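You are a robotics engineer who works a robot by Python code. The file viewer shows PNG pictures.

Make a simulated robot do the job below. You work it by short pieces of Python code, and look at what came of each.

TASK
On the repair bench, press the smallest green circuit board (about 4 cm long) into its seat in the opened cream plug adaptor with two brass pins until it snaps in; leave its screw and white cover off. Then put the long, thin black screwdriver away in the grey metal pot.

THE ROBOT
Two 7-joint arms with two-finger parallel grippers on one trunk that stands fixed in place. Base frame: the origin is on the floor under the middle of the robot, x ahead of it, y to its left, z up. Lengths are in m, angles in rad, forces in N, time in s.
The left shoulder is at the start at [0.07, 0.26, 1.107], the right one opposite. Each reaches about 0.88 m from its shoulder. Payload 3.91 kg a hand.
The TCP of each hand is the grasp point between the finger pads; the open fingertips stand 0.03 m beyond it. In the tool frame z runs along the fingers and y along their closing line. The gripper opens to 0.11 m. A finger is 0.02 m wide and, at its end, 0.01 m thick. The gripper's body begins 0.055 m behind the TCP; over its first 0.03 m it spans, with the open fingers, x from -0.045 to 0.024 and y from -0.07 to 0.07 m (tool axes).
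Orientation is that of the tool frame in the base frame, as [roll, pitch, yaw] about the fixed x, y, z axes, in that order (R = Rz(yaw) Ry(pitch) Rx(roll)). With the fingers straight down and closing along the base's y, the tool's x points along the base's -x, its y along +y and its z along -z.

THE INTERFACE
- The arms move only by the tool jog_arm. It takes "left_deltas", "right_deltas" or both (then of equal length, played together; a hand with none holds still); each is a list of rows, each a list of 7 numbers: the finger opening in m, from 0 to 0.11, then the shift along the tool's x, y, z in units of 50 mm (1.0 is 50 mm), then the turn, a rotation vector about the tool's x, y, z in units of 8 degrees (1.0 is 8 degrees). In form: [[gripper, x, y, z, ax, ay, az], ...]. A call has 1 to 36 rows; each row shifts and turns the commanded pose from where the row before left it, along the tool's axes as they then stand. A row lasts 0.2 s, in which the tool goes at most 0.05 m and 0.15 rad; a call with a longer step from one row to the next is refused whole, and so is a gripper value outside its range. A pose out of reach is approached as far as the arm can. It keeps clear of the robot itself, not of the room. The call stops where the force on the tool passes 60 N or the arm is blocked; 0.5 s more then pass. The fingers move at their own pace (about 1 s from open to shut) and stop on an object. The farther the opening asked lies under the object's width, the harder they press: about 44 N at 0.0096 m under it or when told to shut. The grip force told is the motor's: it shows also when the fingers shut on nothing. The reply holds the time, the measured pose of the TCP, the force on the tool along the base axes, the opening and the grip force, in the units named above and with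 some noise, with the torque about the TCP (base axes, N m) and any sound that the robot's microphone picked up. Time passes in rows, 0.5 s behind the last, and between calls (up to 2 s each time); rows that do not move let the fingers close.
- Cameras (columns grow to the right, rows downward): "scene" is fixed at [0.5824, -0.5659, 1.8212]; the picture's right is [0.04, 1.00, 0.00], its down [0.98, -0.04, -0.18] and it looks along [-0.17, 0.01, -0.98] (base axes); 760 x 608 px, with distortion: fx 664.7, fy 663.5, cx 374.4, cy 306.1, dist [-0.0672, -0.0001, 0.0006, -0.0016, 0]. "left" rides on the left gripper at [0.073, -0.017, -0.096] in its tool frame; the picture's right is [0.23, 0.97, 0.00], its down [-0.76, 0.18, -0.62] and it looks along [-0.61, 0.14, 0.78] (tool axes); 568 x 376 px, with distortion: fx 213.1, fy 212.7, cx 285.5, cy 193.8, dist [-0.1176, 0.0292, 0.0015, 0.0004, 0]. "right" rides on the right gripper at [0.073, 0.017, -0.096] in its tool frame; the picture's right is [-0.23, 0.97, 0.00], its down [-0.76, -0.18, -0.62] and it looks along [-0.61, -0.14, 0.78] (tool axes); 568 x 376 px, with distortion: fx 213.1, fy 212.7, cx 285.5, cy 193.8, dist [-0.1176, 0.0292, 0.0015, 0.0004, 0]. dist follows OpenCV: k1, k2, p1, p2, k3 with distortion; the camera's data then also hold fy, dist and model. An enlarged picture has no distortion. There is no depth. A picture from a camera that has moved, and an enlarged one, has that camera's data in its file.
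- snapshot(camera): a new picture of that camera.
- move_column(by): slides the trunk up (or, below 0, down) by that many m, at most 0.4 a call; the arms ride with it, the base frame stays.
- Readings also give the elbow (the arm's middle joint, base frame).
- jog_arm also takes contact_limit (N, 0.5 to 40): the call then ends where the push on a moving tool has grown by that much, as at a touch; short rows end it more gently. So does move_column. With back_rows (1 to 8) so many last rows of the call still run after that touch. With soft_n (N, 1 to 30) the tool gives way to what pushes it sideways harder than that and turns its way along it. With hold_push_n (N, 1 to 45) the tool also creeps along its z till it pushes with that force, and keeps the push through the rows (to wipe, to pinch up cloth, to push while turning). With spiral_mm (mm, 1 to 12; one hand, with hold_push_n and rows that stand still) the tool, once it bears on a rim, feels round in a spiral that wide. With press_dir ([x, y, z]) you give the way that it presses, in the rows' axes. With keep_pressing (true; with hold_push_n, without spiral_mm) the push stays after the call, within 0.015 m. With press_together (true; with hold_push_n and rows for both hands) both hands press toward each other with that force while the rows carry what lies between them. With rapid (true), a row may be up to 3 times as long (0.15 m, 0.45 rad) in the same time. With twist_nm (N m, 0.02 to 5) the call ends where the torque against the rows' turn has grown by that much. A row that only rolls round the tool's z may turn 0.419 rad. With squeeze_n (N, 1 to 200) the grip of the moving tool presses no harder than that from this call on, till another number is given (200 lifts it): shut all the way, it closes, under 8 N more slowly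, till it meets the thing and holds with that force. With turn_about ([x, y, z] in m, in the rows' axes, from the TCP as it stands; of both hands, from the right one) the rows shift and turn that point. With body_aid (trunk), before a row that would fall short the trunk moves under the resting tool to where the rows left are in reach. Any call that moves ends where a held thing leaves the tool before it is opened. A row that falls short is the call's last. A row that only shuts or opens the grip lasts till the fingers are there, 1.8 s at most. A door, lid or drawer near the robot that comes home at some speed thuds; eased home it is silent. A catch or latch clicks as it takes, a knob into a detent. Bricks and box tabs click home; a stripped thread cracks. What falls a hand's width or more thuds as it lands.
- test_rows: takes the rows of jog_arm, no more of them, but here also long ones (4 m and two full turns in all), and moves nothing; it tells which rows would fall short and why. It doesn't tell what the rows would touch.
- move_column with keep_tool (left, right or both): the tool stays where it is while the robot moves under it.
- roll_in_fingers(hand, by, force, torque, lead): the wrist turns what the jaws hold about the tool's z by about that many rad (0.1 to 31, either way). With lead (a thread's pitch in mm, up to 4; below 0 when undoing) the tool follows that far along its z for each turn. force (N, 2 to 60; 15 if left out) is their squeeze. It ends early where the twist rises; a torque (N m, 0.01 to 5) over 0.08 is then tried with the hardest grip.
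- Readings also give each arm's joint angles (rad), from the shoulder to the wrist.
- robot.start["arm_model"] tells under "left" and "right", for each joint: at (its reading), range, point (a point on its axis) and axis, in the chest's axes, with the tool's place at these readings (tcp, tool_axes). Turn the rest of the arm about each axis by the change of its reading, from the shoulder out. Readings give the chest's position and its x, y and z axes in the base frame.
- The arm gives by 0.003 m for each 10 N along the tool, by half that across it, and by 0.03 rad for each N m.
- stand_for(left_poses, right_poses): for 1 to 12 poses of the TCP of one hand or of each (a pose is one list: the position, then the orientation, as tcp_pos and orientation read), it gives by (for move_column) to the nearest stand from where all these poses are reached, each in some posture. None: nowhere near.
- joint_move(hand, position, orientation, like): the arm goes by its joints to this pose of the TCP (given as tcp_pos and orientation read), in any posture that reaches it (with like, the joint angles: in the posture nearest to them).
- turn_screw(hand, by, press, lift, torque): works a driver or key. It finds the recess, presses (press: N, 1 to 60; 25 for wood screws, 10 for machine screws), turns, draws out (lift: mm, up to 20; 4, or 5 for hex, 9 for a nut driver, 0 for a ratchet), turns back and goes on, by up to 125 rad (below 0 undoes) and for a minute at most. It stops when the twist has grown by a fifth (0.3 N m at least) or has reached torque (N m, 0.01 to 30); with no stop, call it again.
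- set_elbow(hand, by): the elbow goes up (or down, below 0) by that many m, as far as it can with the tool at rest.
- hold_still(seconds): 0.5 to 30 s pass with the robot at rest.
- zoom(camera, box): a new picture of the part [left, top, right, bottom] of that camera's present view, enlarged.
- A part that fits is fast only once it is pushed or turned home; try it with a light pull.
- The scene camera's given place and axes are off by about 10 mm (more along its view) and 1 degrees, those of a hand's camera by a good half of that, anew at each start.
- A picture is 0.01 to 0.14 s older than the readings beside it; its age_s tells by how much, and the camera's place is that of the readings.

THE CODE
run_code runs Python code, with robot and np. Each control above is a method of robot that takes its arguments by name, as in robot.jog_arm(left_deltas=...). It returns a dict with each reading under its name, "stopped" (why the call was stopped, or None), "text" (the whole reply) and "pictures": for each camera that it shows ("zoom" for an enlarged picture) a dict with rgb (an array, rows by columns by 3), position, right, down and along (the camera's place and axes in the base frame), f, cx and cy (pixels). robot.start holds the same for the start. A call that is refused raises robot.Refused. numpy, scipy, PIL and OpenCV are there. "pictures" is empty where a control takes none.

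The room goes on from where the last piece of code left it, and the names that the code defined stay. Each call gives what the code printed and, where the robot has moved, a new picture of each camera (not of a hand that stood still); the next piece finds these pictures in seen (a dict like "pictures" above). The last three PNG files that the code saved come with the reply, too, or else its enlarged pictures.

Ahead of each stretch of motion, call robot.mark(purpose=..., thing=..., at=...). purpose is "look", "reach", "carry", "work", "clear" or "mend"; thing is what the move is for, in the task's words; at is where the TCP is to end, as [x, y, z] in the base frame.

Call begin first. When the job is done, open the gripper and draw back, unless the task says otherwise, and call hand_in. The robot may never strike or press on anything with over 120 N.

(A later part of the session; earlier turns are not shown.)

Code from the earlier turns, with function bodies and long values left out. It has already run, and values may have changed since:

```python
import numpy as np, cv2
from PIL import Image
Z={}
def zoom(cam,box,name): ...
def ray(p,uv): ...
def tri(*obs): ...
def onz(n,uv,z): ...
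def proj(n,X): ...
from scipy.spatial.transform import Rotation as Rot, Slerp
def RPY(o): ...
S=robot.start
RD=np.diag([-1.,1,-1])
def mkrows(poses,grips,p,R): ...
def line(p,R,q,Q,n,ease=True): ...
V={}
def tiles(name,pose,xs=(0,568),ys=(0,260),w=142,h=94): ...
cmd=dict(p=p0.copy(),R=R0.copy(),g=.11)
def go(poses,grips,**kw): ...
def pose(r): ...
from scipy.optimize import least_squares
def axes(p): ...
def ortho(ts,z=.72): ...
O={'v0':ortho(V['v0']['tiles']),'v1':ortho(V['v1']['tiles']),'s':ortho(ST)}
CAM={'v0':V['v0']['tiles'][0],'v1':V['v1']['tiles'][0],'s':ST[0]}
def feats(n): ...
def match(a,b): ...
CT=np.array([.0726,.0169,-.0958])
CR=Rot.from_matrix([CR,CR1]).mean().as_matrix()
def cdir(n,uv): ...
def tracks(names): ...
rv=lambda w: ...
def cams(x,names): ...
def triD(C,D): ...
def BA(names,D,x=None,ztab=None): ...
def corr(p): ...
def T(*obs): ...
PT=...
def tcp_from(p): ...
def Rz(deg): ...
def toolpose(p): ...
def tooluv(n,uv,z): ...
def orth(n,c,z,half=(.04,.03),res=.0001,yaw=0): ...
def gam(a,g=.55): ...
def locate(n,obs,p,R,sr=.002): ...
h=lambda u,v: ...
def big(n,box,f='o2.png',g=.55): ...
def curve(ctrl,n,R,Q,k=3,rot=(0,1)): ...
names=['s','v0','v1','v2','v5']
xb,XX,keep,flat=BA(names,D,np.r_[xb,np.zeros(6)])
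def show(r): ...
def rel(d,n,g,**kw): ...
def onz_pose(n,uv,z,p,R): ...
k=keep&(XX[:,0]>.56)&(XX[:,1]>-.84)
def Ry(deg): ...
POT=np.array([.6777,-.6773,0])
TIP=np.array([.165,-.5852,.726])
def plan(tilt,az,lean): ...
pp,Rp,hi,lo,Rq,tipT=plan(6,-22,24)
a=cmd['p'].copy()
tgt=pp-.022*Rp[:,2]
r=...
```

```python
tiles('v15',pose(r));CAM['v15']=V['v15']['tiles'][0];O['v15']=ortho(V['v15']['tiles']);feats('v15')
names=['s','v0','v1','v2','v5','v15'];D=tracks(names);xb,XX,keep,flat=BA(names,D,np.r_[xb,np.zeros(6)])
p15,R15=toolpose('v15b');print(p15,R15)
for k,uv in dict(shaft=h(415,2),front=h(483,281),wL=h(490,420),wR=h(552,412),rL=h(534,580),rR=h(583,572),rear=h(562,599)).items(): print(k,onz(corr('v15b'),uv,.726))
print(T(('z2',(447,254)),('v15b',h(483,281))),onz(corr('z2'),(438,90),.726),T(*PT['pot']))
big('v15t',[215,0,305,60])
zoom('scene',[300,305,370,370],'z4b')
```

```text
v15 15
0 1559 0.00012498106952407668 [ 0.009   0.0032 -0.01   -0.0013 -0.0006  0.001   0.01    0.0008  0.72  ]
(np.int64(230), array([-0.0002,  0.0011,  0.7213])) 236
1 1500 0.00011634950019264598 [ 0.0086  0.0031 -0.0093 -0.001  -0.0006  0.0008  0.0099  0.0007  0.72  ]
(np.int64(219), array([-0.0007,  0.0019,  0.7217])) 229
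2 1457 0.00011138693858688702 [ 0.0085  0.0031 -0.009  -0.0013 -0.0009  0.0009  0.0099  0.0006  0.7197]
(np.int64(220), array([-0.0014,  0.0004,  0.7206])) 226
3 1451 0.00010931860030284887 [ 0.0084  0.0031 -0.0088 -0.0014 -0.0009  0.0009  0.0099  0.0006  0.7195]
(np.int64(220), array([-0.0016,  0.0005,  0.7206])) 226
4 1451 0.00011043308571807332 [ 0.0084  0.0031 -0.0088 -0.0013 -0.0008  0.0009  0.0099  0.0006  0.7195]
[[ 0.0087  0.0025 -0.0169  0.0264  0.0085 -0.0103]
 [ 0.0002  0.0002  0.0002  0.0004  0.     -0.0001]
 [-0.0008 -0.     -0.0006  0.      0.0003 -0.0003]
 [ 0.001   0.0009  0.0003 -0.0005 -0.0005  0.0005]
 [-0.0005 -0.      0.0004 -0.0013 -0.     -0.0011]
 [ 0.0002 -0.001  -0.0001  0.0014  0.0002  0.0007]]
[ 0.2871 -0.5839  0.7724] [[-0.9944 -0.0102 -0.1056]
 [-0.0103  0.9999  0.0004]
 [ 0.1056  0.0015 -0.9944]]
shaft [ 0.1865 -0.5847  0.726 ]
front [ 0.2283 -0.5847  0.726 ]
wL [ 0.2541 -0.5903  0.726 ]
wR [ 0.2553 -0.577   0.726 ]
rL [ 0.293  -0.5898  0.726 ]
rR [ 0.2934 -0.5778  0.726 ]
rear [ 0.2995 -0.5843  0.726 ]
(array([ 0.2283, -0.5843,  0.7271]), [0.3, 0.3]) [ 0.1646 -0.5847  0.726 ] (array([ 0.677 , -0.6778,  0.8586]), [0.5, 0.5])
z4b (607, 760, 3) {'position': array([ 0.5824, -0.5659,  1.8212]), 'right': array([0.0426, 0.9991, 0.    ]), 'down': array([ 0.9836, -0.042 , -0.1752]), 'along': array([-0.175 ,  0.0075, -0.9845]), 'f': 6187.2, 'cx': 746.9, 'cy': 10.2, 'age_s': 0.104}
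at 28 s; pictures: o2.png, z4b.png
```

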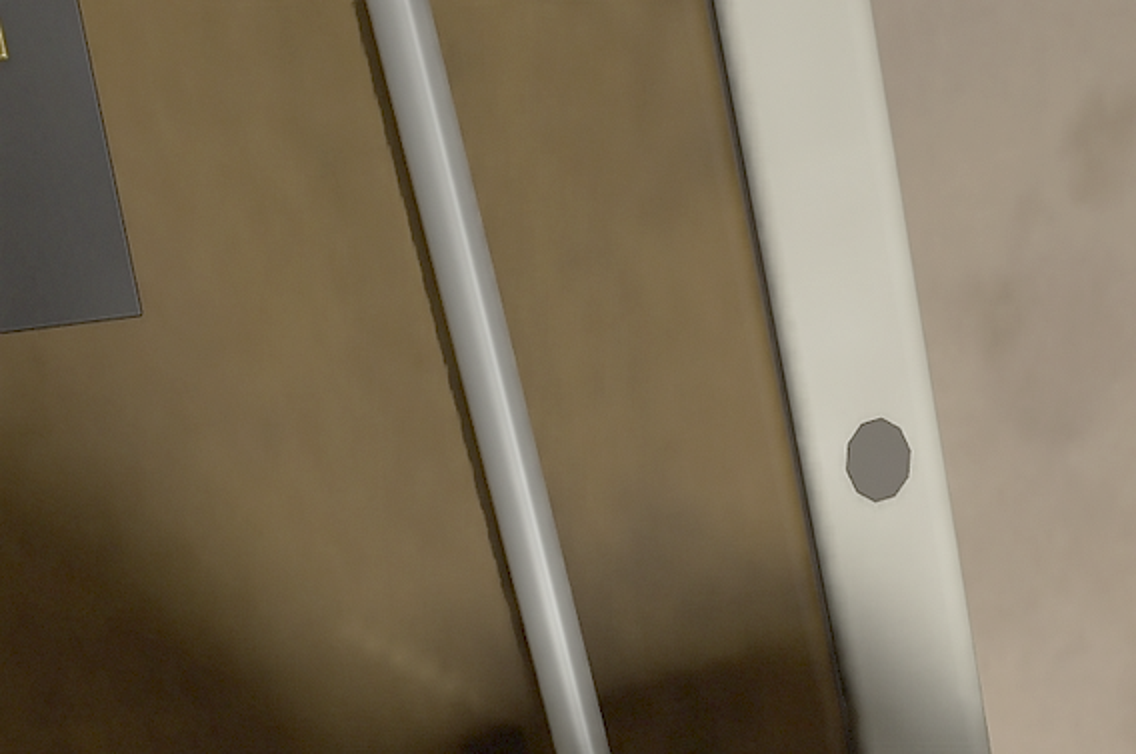

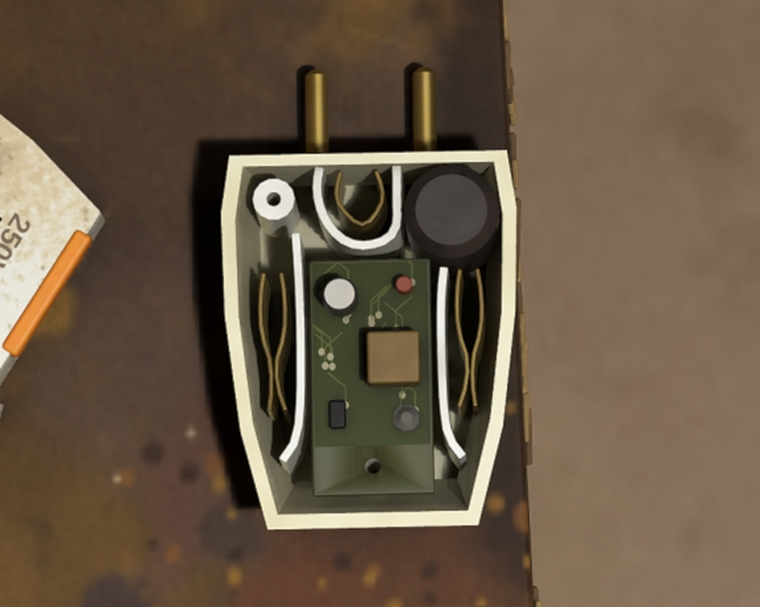

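```python
cmd['p']=p15.copy()
pp=np.array([.2851,-.584,.7515])
robot.mark(purpose='reach',thing='long, thin black screwdriver',at=list(pp))
r=go(line(cmd['p'],cmd['R'],pp,cmd['R'],4),list(np.linspace(.029,.023,4)),contact_limit=4)
r=go([(cmd['p'],cmd['R'])]*2,0,squeeze_n=40)
big('v16b',[200,0,380,220])
```

```text
t: 29.0
right_tcp_pos: [0.2844, -0.584, 0.7518]
right_orientation: [-3.141, -0.104, -3.134]
right_wrist_force: [0.1, -0.5, 0.1]
right_ft_torque: [-0.04, 0.0, -0.01]
right_width: 0.0227
right_gripper_force: 0.1
right_joint angles: [-0.445, 1.742, -0.12, 1.937, -1.08, -0.01, 1.948]
right_elbow: [0.1234, -0.6323, 1.1492]
right joints allow a turn about the tool's z of: [1.047, -5.061]
trunk travel left (down, up): [-0.617, 0.323]
chest position: [-0.0003, -0.0001, 1.1059]
chest axes: [[1.0, 0.0, -0.0002], [0.0, 1.0, 0.0004], [0.0002, -0.0004, 1.0]]
stopped None cmd [ 0.2851 -0.584   0.7515]
t: 29.7
right_tcp_pos: [0.2845, -0.5837, 0.7525]
right_orientation: [-3.141, -0.104, -3.134]
right_wrist_force: [0.5, -0.2, 1.6]
right_mean force: [0.24, -0.32, 0.63]
right_ft_torque: [-0.03, 0.04, -0.04]
right_width: 0.0127
right_gripper_force: 44.0
right_joint angles: [-0.447, 1.744, -0.119, 1.936, -1.08, -0.009, 1.948]
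right_elbow: [0.1219, -0.6341, 1.1507]
right joints allow a turn about the tool's z of: [1.047, -5.061]
trunk travel left (down, up): [-0.617, 0.323]
chest position: [-0.0005, 0.0001, 1.1059]
chest axes: [[1.0, 0.0, -0.0001], [0.0, 1.0, 0.0002], [0.0001, -0.0002, 1.0]]
stopped None cmd [ 0.2851 -0.584   0.7515]
at 30 s; pictures: scene, right, o2.png
```

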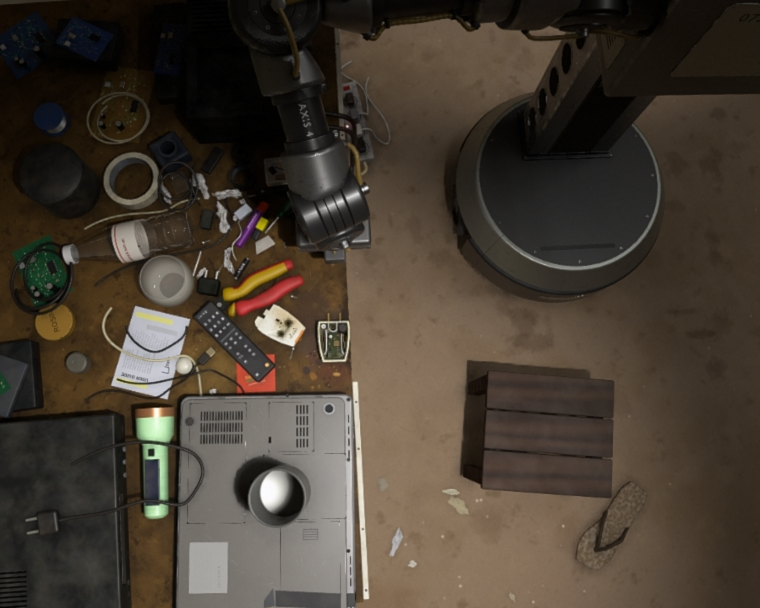

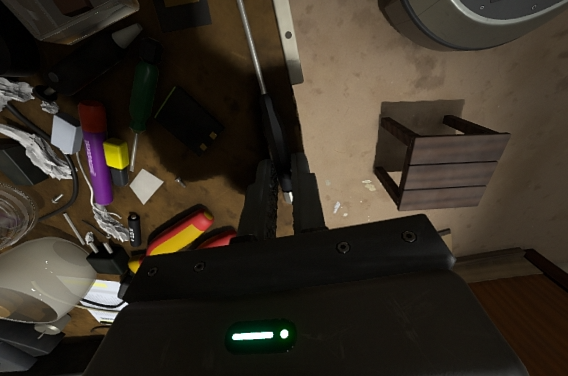

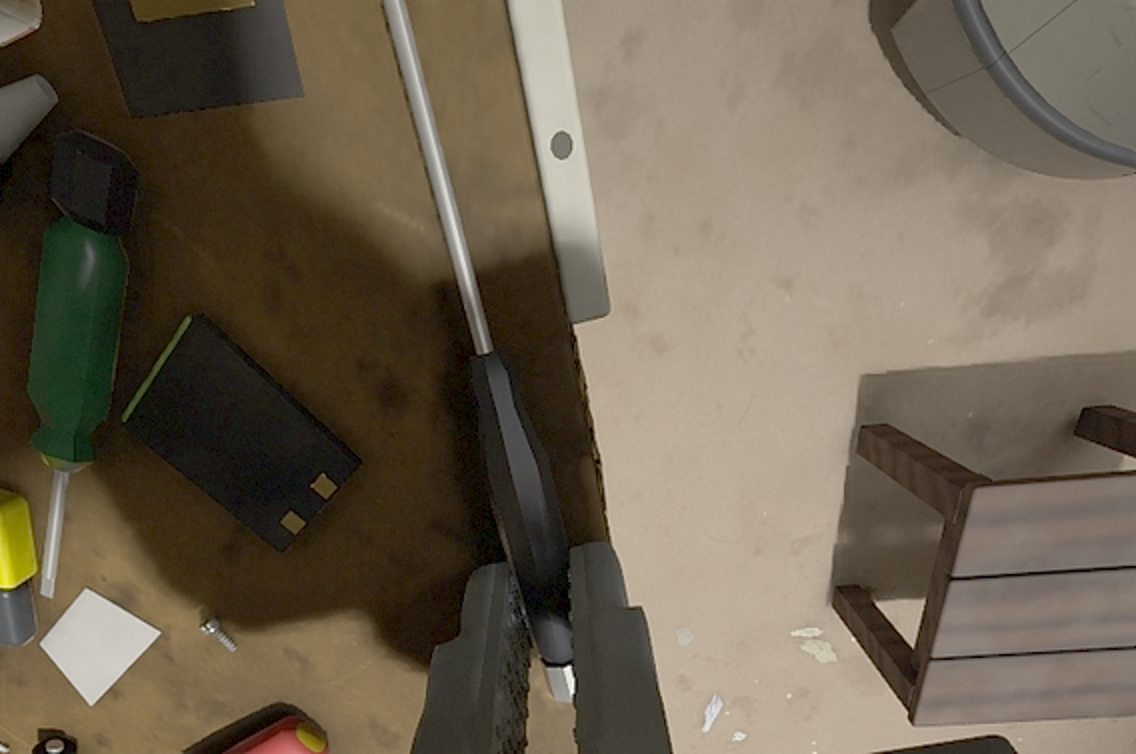

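```python
POT=np.array([.6773,-.6775,0])
tipT=Rp.T@(np.array([.1646,-.5847,.726])-np.array([.2847,-.584,.7518]))
Rq=Rz(-22)@Ry(6-66)@RD;u=Rz(-22)[:,0]
hi=POT-.010*u+[0,0,.880]-Rq@tipT;lo=POT-.030*u+[0,0,.761]-Rq@tipT
ps=curve([pp,pp+[0,0,.10],pp+[.06,-.01,.24],hi+[-.10,.03,.06],hi+[0,0,.025],hi],20,Rp,Rq,rot=(.08,.92))
for p,R in ps: print(p,p+R@tipT,p+R@(CT+xb[:3]))
rows=mkrows(ps+[((hi+lo)/2,Rq),(lo,Rq),(lo-[0,0,.01],Rq),(lo-.06*Rq[:,2]+[0,0,.06],Rq)],[0]*24,cmd['p'],cmd['R'])
A=np.array(rows[:20]);print(np.linalg.norm(A[:,1:4],axis=1).max(),np.linalg.norm(A[:,4:],axis=1).max())
print(robot.test_rows(right_deltas=rows)['text'],lo,lo+Rq@(CT+xb[:3]))
```

```text
[ 0.2851 -0.584   0.7559] [ 0.165  -0.5847  0.7301] [ 0.2154 -0.5644  0.8684]
[ 0.2854 -0.584   0.7684] [ 0.1653 -0.5847  0.7426] [ 0.2157 -0.5645  0.8809]
[ 0.2865 -0.5842  0.7881] [ 0.1664 -0.5849  0.7623] [ 0.2168 -0.5647  0.9007]
[ 0.2895 -0.5848  0.814 ] [ 0.1703 -0.5845  0.7843] [ 0.2164 -0.5638  0.9241]
[ 0.2957 -0.5859  0.8449] [ 0.179  -0.5835  0.8069] [ 0.2155 -0.5618  0.9493]
[ 0.3068 -0.588   0.8791] [ 0.1936 -0.5835  0.8317] [ 0.2191 -0.5603  0.9763]
[ 0.3245 -0.5915  0.9144] [ 0.2161 -0.5848  0.857 ] [ 0.2293 -0.5597  1.0029]
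[ 0.3499 -0.5968  0.9479] [ 0.2477 -0.5882  0.8803] [ 0.2477 -0.5606  1.0263]
[ 0.3825 -0.6039  0.9768] [ 0.2877 -0.5938  0.8992] [ 0.2742 -0.5632  1.044 ]
[ 0.4202 -0.6125  0.9999] [ 0.3341 -0.6012  0.913 ] [ 0.3071 -0.5672  1.0551]
[ 0.4607 -0.6221  1.0173] [ 0.3842 -0.61    0.922 ] [ 0.344  -0.5723  1.06  ]
[ 0.5019 -0.6321  1.0296] [ 0.4356 -0.6198  0.9269] [ 0.3832 -0.5781  1.0596]
[ 0.5423 -0.6422  1.0371] [ 0.4865 -0.6301  0.9284] [ 0.423  -0.5844  1.0547]
[ 0.5806 -0.6522  1.0402] [ 0.535  -0.6406  0.9267] [ 0.4618 -0.5909  1.0462]
[ 0.6154 -0.6615  1.0391] [ 0.5794 -0.6507  0.9221] [ 0.4981 -0.5973  1.0345]
[ 0.6454 -0.6698  1.0342] [ 0.6179 -0.6599  0.9149] [ 0.5301 -0.6033  1.0206]
[ 0.6692 -0.6766  1.026 ] [ 0.6457 -0.6672  0.9058] [ 0.5551 -0.609   1.0082]
[ 0.6849 -0.6812  1.0152] [ 0.6614 -0.6718  0.895 ] [ 0.5708 -0.6136  0.9974]
[ 0.691  -0.683   1.0045] [ 0.6675 -0.6736  0.8843] [ 0.5769 -0.6154  0.9867]
[ 0.6915 -0.6832  1.0002] [ 0.668  -0.6738  0.88  ] [ 0.5774 -0.6155  0.9824]
0.9015208157395134 0.7704119078791186
every row is in reach [ 0.673  -0.6757  0.8812] [ 0.5589 -0.6081  0.8634]
at 30 s; pictures: scene
```

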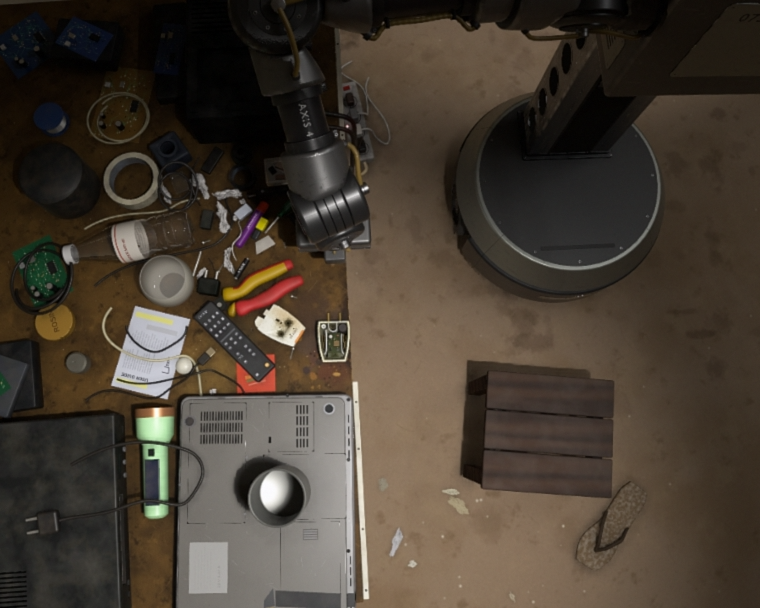

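```python
robot.mark(purpose='carry',thing='long, thin black screwdriver',at=list(hi))
r=go(ps,0)
big('v17b',[200,0,380,220])
zoom('scene',[190,420,370,570],'z3b')
p,R=pose(r);print('tip',p+R@tipT,proj(corr('z3b'),p+R@tipT),'end',proj(corr('z3b'),p+R@(tipT+Rp.T@[.146,0,0])))
```

```text
t: 34.2
right_tcp_pos: [0.6908, -0.684, 1.0015]
right_orientation: [3.141, 1.045, 2.763]
right_wrist_force: [0.0, -0.4, -0.1]
right_ft_torque: [-0.02, -0.01, 0.03]
right_width: 0.0126
right_gripper_force: 43.4
right_joint angles: [-0.883, 2.185, 0.316, 1.264, -0.225, -0.154, 2.346]
right_elbow: [0.2654, -0.5631, 1.225]
right joints allow a turn about the tool's z of: [0.873, -5.934]
trunk travel left (down, up): [-0.617, 0.323]
chest position: [-0.0004, -0.0001, 1.1055]
chest axes: [[1.0, 0.0, -0.0001], [0.0, 1.0, 0.0004], [0.0001, -0.0004, 1.0]]
stopped None cmd [ 0.6915 -0.6832  1.0002]
z3b (607, 760, 3) {'position': array([ 0.5824, -0.5659,  1.8212]), 'right': array([0.0426, 0.9991, 0.    ]), 'down': array([ 0.9836, -0.042 , -0.1752]), 'along': array([-0.175 ,  0.0075, -0.9845]), 'f': 2619.5, 'cx': 756.5, 'cy': -450.6, 'age_s': 0.094}
tip [ 0.667  -0.6746  0.8813] [370.4562 287.2737] end [239.8317 534.6867]
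at 34 s; pictures: scene, right, o2.png, z3b.png
```

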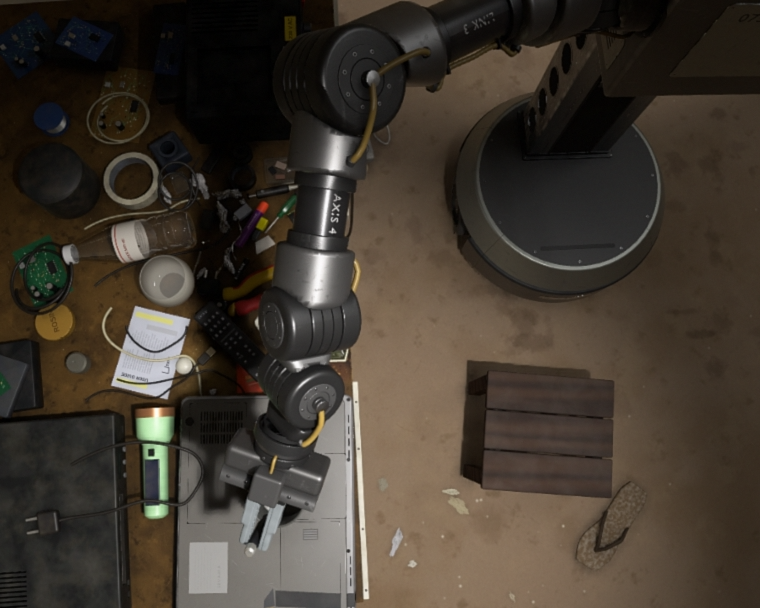

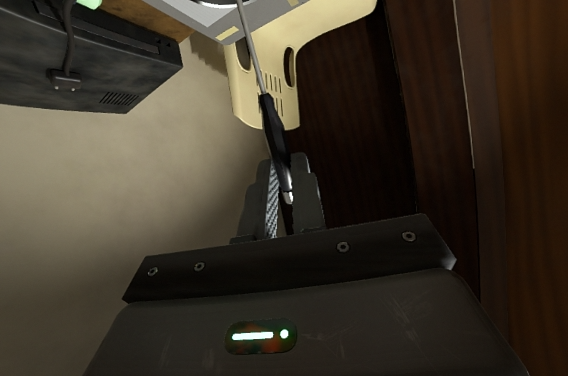

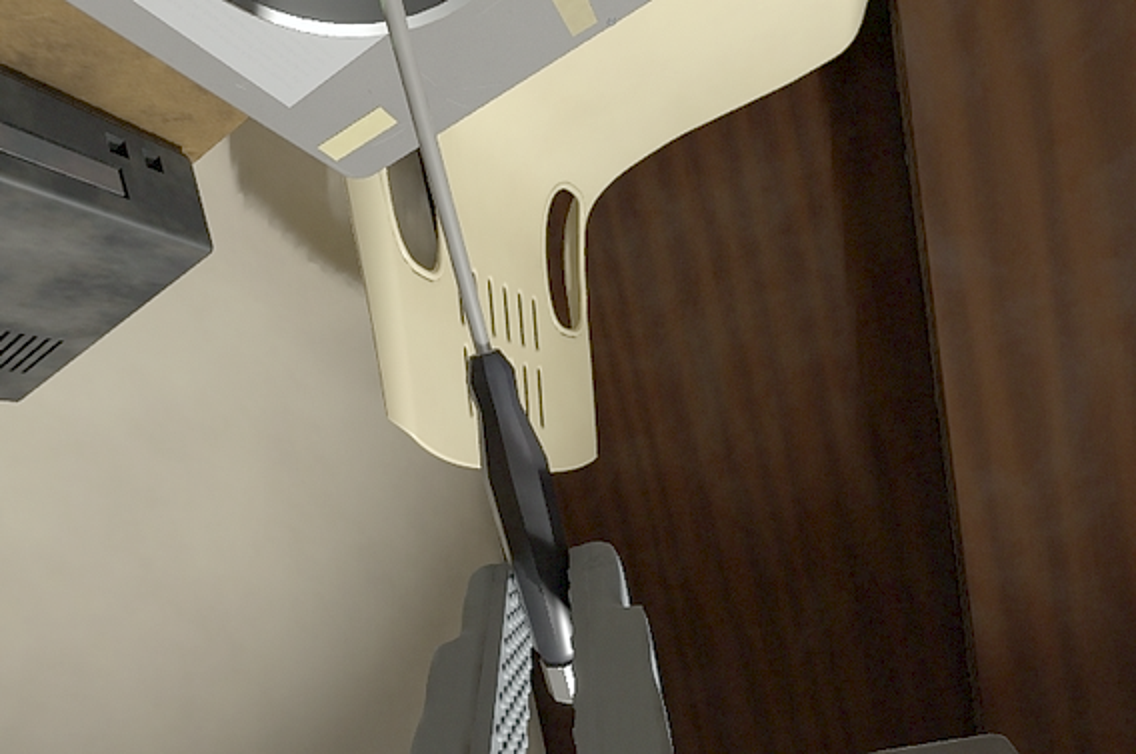

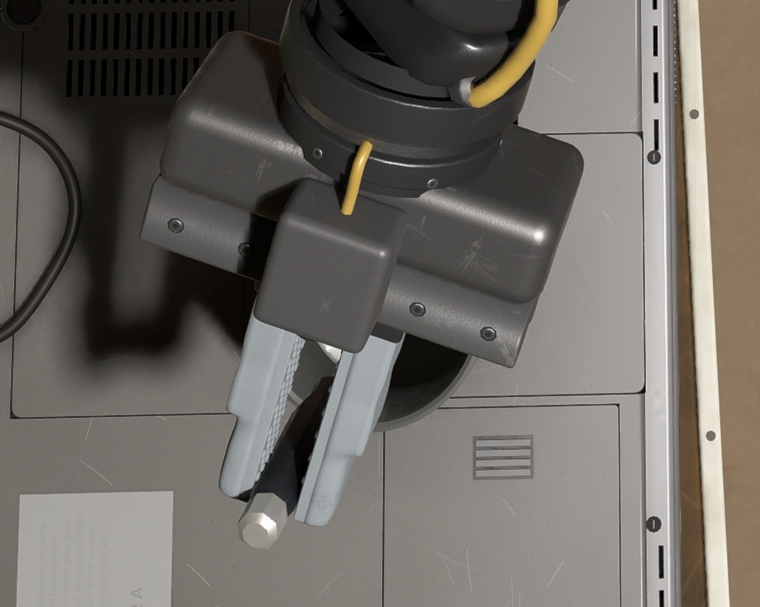

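```python
c=corr('v17b')
for uv in[(250,12),(290,26),(340,32),(380,30),(420,19),(445,7)]:
    X=onz(c,h(*uv),.8585);print(X,np.linalg.norm((X-POT)[:2]))
p,R=toolpose('v17b');print(p,pose(r)[0])
for s in(-1,1): print(proj(corr('z3b'),p+R@[-.01,s*.0069,.03]))
def toolray(n,uv): return CT+xb[:3],CR@rv(xb[3:6])@cdir(n,uv)
nT=Rp.T@[0,0,1]
for uv in[(391,2),(483,350),(558,664)]:
    o,d=toolray('v17b',h(*uv));print(o+d*((tipT-o)@nT)/(d@nT))
print(tipT)
big('v17c',[180,0,280,40])
```

```text
[ 0.6926 -0.7214  0.8585] 0.04644347863013224
[ 0.7001 -0.7182  0.8585] 0.04663499352656834
[ 0.7083 -0.7117  0.8585] 0.046125224967685216
[ 0.7139 -0.705   0.8585] 0.045744608575329256
[ 0.7178 -0.6967  0.8585] 0.04481812582080326
[ 0.7192 -0.6908  0.8585] 0.04399626376804827
[ 0.6916 -0.682   1.0017] [ 0.6908 -0.684   1.0015]
[242.2496 507.2082]
[286.6294 522.8001]
[ 0.103  -0.0003  0.0368]
[ 0.0542 -0.0002  0.0316]
[-0.0176 -0.002   0.0241]
[ 0.1167 -0.0001  0.0382]
at 34 s; pictures: o2.png
```

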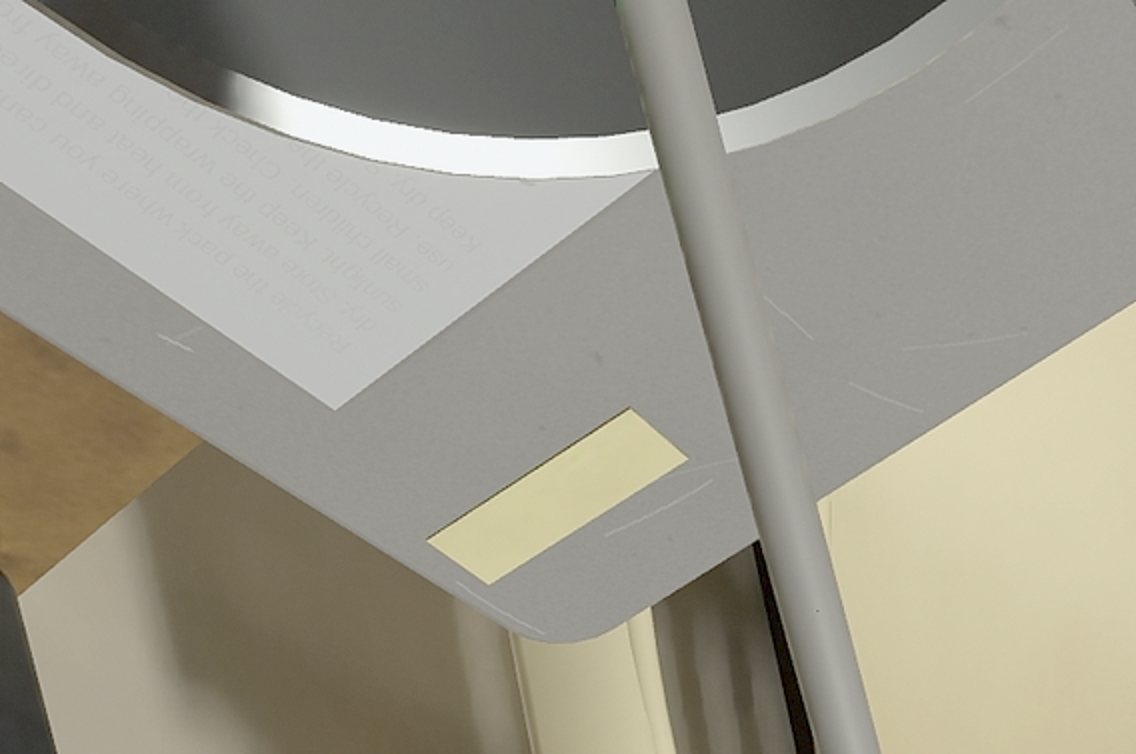

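```python
c=corr('v17c');uvs=[(22,1),(110,58),(200,103),(280,134),(370,162),(450,175),(530,179),(640,173),(730,154),(830,120),(950,52),(1010,6)]
for z in(.852,.8585,.862,.866):
    P=np.array([onz(c,h(*uv),z)[:2] for uv in uvs]);s=least_squares(lambda x:np.linalg.norm(P-x,axis=1)-.040,POT[:2]);print(z,s.x,np.abs(s.fun).max(),onz(corr('z3'),(371,312),z),onz(corr('r2'),(285,257),z))
print(T(('r2',(269,329)),('v17c',(h(700,140)))) if 0 else '')
print('sticker',T(('r2',(252,369)),('v17c',h(688,459))),T(('r2',(248,358)),('v17c',h(630,407))),T(('r2',(202,365)),('v17c',h(427,540))))
```

```text
0.852 [ 0.6894 -0.6884] 0.0009282325594508131 [ 0.6778 -0.6782  0.852 ] [ 0.682  -0.6816  0.852 ]
0.8585 [ 0.6823 -0.6833] 0.0003780697656335652 [ 0.6772 -0.6774  0.8585] [ 0.6768 -0.6782  0.8585]
0.862 [ 0.6784 -0.6806] 0.00010738618202336958 [ 0.6769 -0.677   0.862 ] [ 0.6741 -0.6764  0.862 ]
0.866 [ 0.674  -0.6775] 0.00019221276176364238 [ 0.6765 -0.6765  0.866 ] [ 0.6709 -0.6743  0.866 ]

sticker (array([ 0.8509, -0.7946,  0.7704]), [1.2, 1.2]) (array([ 0.8348, -0.7907,  0.7736]), [1.6, 1.6]) (array([ 0.8355, -0.8296,  0.7718]), [1.4, 1.4])
at 34 s; pictures: none, as the robot has not moved
```

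```python
POT=np.array([.678,-.680,0])
cmd['p']=np.array([.6912,-.6825,1.0016])
mid=POT-.029*u+[0,0,.782]-Rq@tipT
robot.mark(purpose='carry',thing='long, thin black screwdriver',at=list(mid-[0,0,.016]))
r=go(line(cmd['p'],cmd['R'],mid,cmd['R'],8),0)
if r['stopped'] is None and np.linalg.norm(r['right_wrist_force'])<2.5:
    r=rel([0,0,-.027],14,0,contact_limit=2)
big('v18b',[170,0,410,220])
p,R=pose(r);print('tip',p+R@tipT)
```

```text
t: 36.1
right_tcp_pos: [0.675, -0.6798, 0.9024]
right_orientation: [3.14, 1.044, 2.761]
right_wrist_force: [-0.6, 0.8, -0.2]
right_ft_torque: [0.03, 0.01, 0.0]
right_width: 0.0126
right_gripper_force: 44.1
right_joint angles: [-1.096, 2.138, 0.346, 1.299, -0.054, -0.29, 2.327]
right_elbow: [0.2712, -0.5766, 1.1764]
right joints allow a turn about the tool's z of: [0.698, -5.934]
trunk travel left (down, up): [-0.617, 0.323]
chest position: [-0.0005, -0.0001, 1.1055]
chest axes: [[1.0, 0.0, -0.0001], [0.0, 1.0, 0.0003], [0.0001, -0.0003, 1.0]]
stopped None cmd [ 0.6746 -0.6785  0.9022]
t: 38.6
right_tcp_pos: [0.6749, -0.6788, 0.8873]
right_orientation: [3.142, 1.044, 2.761]
right_wrist_force: [0.9, 0.7, 1.5]
right_ft_torque: [0.01, -0.03, 0.02]
right_width: 0.0126
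right_gripper_force: 44.4
right_joint angles: [-1.143, 2.142, 0.356, 1.283, -0.026, -0.298, 2.33]
right_elbow: [0.2762, -0.5721, 1.1691]
right joints allow a turn about the tool's z of: [0.698, -5.934]
trunk travel left (down, up): [-0.617, 0.323]
chest position: [-0.0005, 0.0, 1.1055]
chest axes: [[1.0, 0.0, 0.0], [0.0, 1.0, 0.0002], [0.0, -0.0002, 1.0]]
stopped in row 10 (right hand): the force on the tool changed by as much as was asked; the commanded pose now lies on the row's line, as far along as the tool got
stopped stopped in row 10 (right hand): the force on the tool changed by as much as was asked; the commanded pose now lies on the row's line, as far along as the tool got cmd [ 0.6749 -0.6788  0.8873]
tip [ 0.651  -0.6693  0.7672]
at 39 s; pictures: scene, right, o2.png
```

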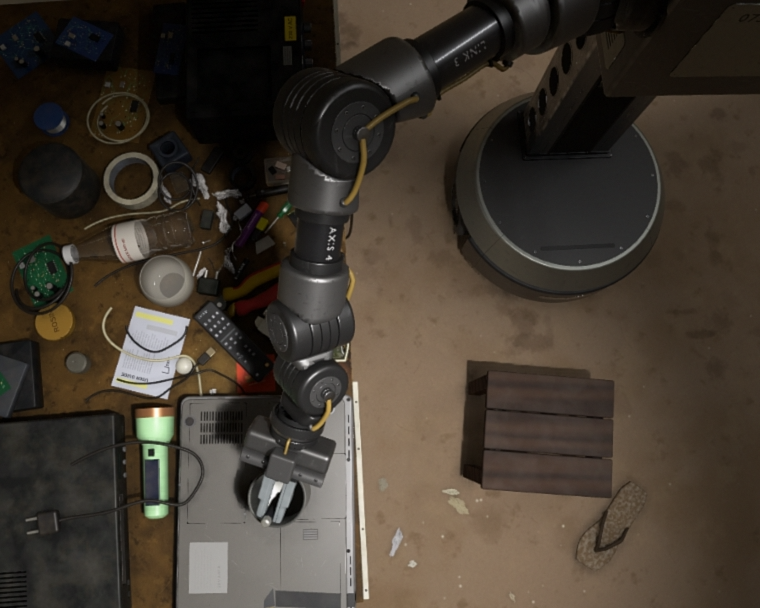

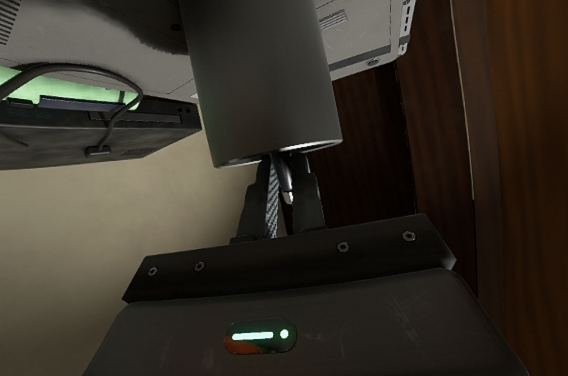

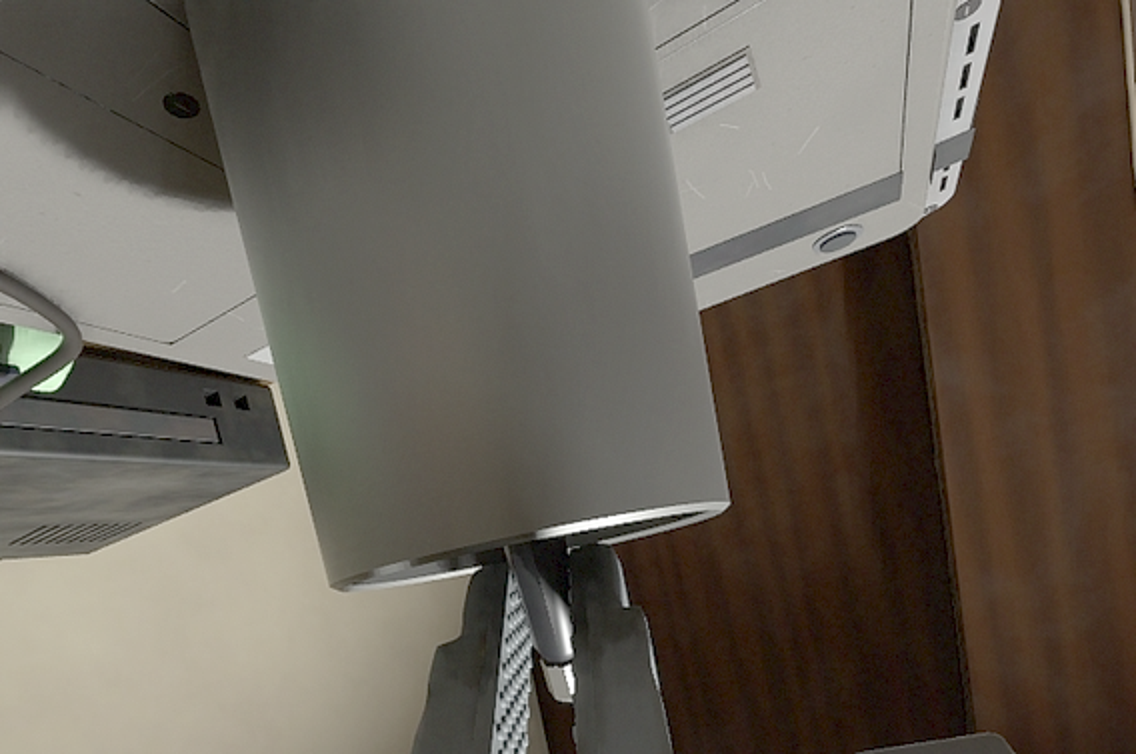

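```python
a=cmd['p'].copy();tgt=a-.10*u+[0,0,.10]
robot.mark(purpose='clear',thing='long, thin black screwdriver',at=list(tgt))
ps=[(a,cmd['R'])]+line(a,cmd['R'],tgt,cmd['R'],8)
r=go(ps,[.022,.022,.022]+list(np.linspace(.03,.06,6)))
zoom('scene',[190,420,370,570],'z3c')
big('v19b',[150,0,390,160])
```

```text
t: 41.1
right_tcp_pos: [0.5824, -0.6407, 0.9866]
right_orientation: [3.139, 1.049, 2.752]
right_wrist_force: [-0.3, 0.7, -0.2]
right_ft_torque: [0.0, 0.02, 0.04]
right_width: 0.0595
right_gripper_force: 0.1
right_joint angles: [-0.447, 1.895, 0.162, 1.787, -0.407, -0.48, 2.196]
right_elbow: [0.1523, -0.614, 1.2083]
right joints allow a turn about the tool's z of: [0.873, -5.585]
trunk travel left (down, up): [-0.617, 0.323]
chest position: [-0.0004, -0.0001, 1.106]
chest axes: [[1.0, 0.0001, -0.0001], [-0.0001, 1.0, 0.0003], [0.0001, -0.0003, 1.0]]
stopped None cmd [ 0.5822 -0.6413  0.9873]
z3c (607, 760, 3) {'position': array([ 0.5824, -0.5659,  1.8212]), 'right': array([0.0426, 0.9991, 0.    ]), 'down': array([ 0.9836, -0.042 , -0.1752]), 'along': array([-0.175 ,  0.0075, -0.9845]), 'f': 2619.5, 'cx': 756.5, 'cy': -450.6, 'age_s': 0.077}
at 41 s; pictures: scene, right, z3c.png, o2.png
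```

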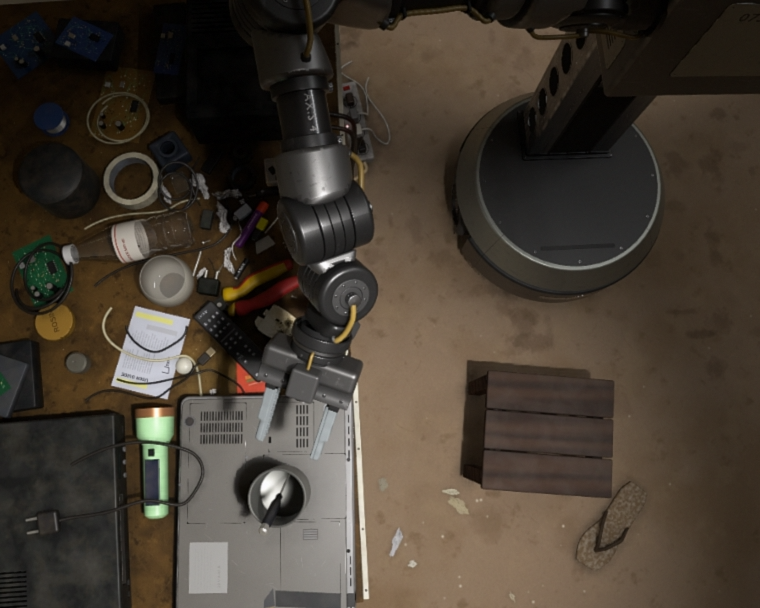

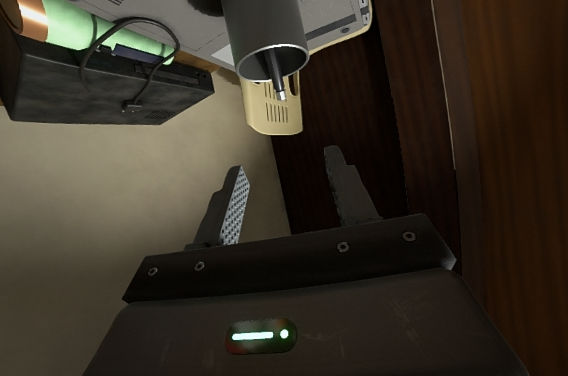

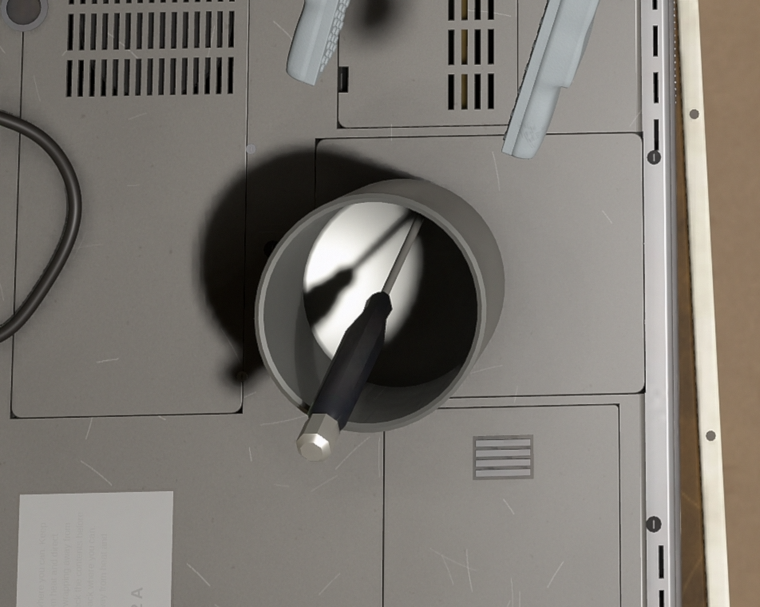

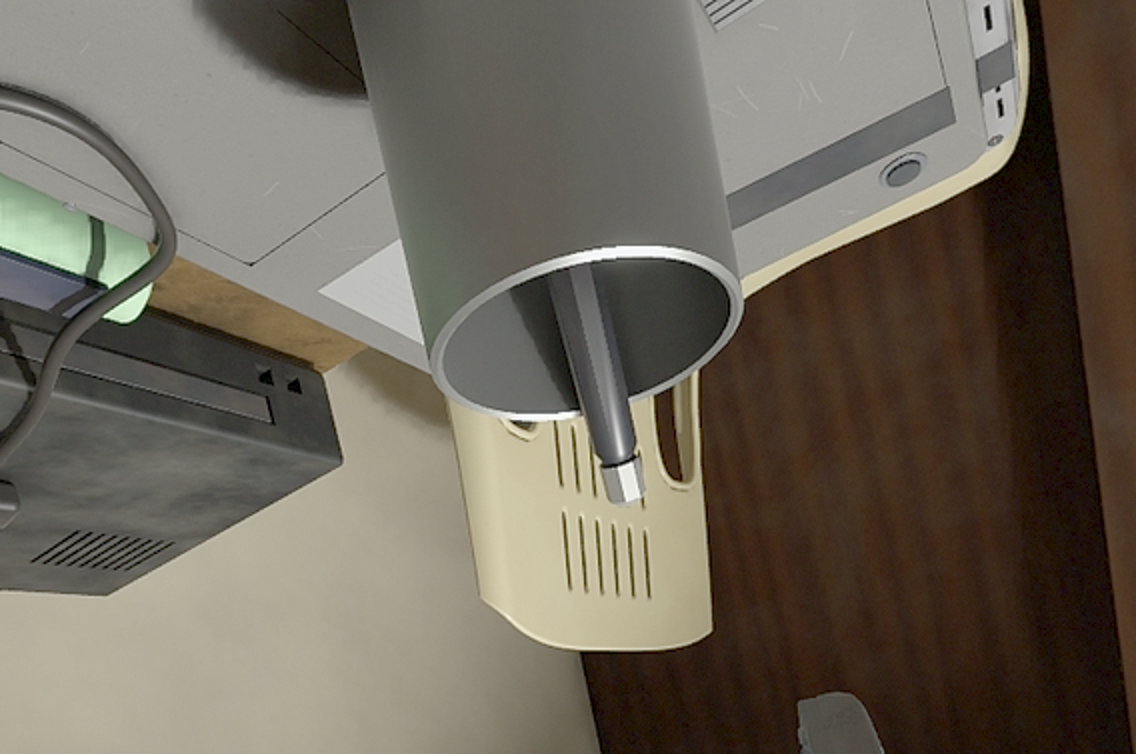

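```python
zoom('left',[0,0,75,50],'l2')
```

```text
l2 (377, 568, 3) {'position': array([ 0.3827, -0.0506,  1.2781]), 'right': array([-0.2287,  0.9735,  0.0017]), 'down': array([0.7619, 0.1779, 0.6228]), 'along': array([ 0.606 ,  0.1437, -0.7824]), 'f': 1344.0, 'cx': 2042.8, 'cy': 1395.6, 'age_s': 0.102}
at 41 s; pictures: l2.png
```

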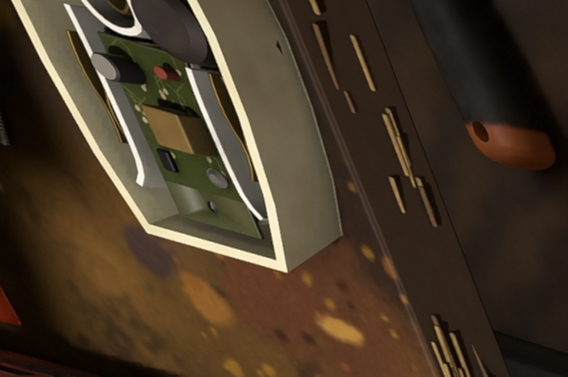

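Request:
hand_in()

```text
Handed in.
```

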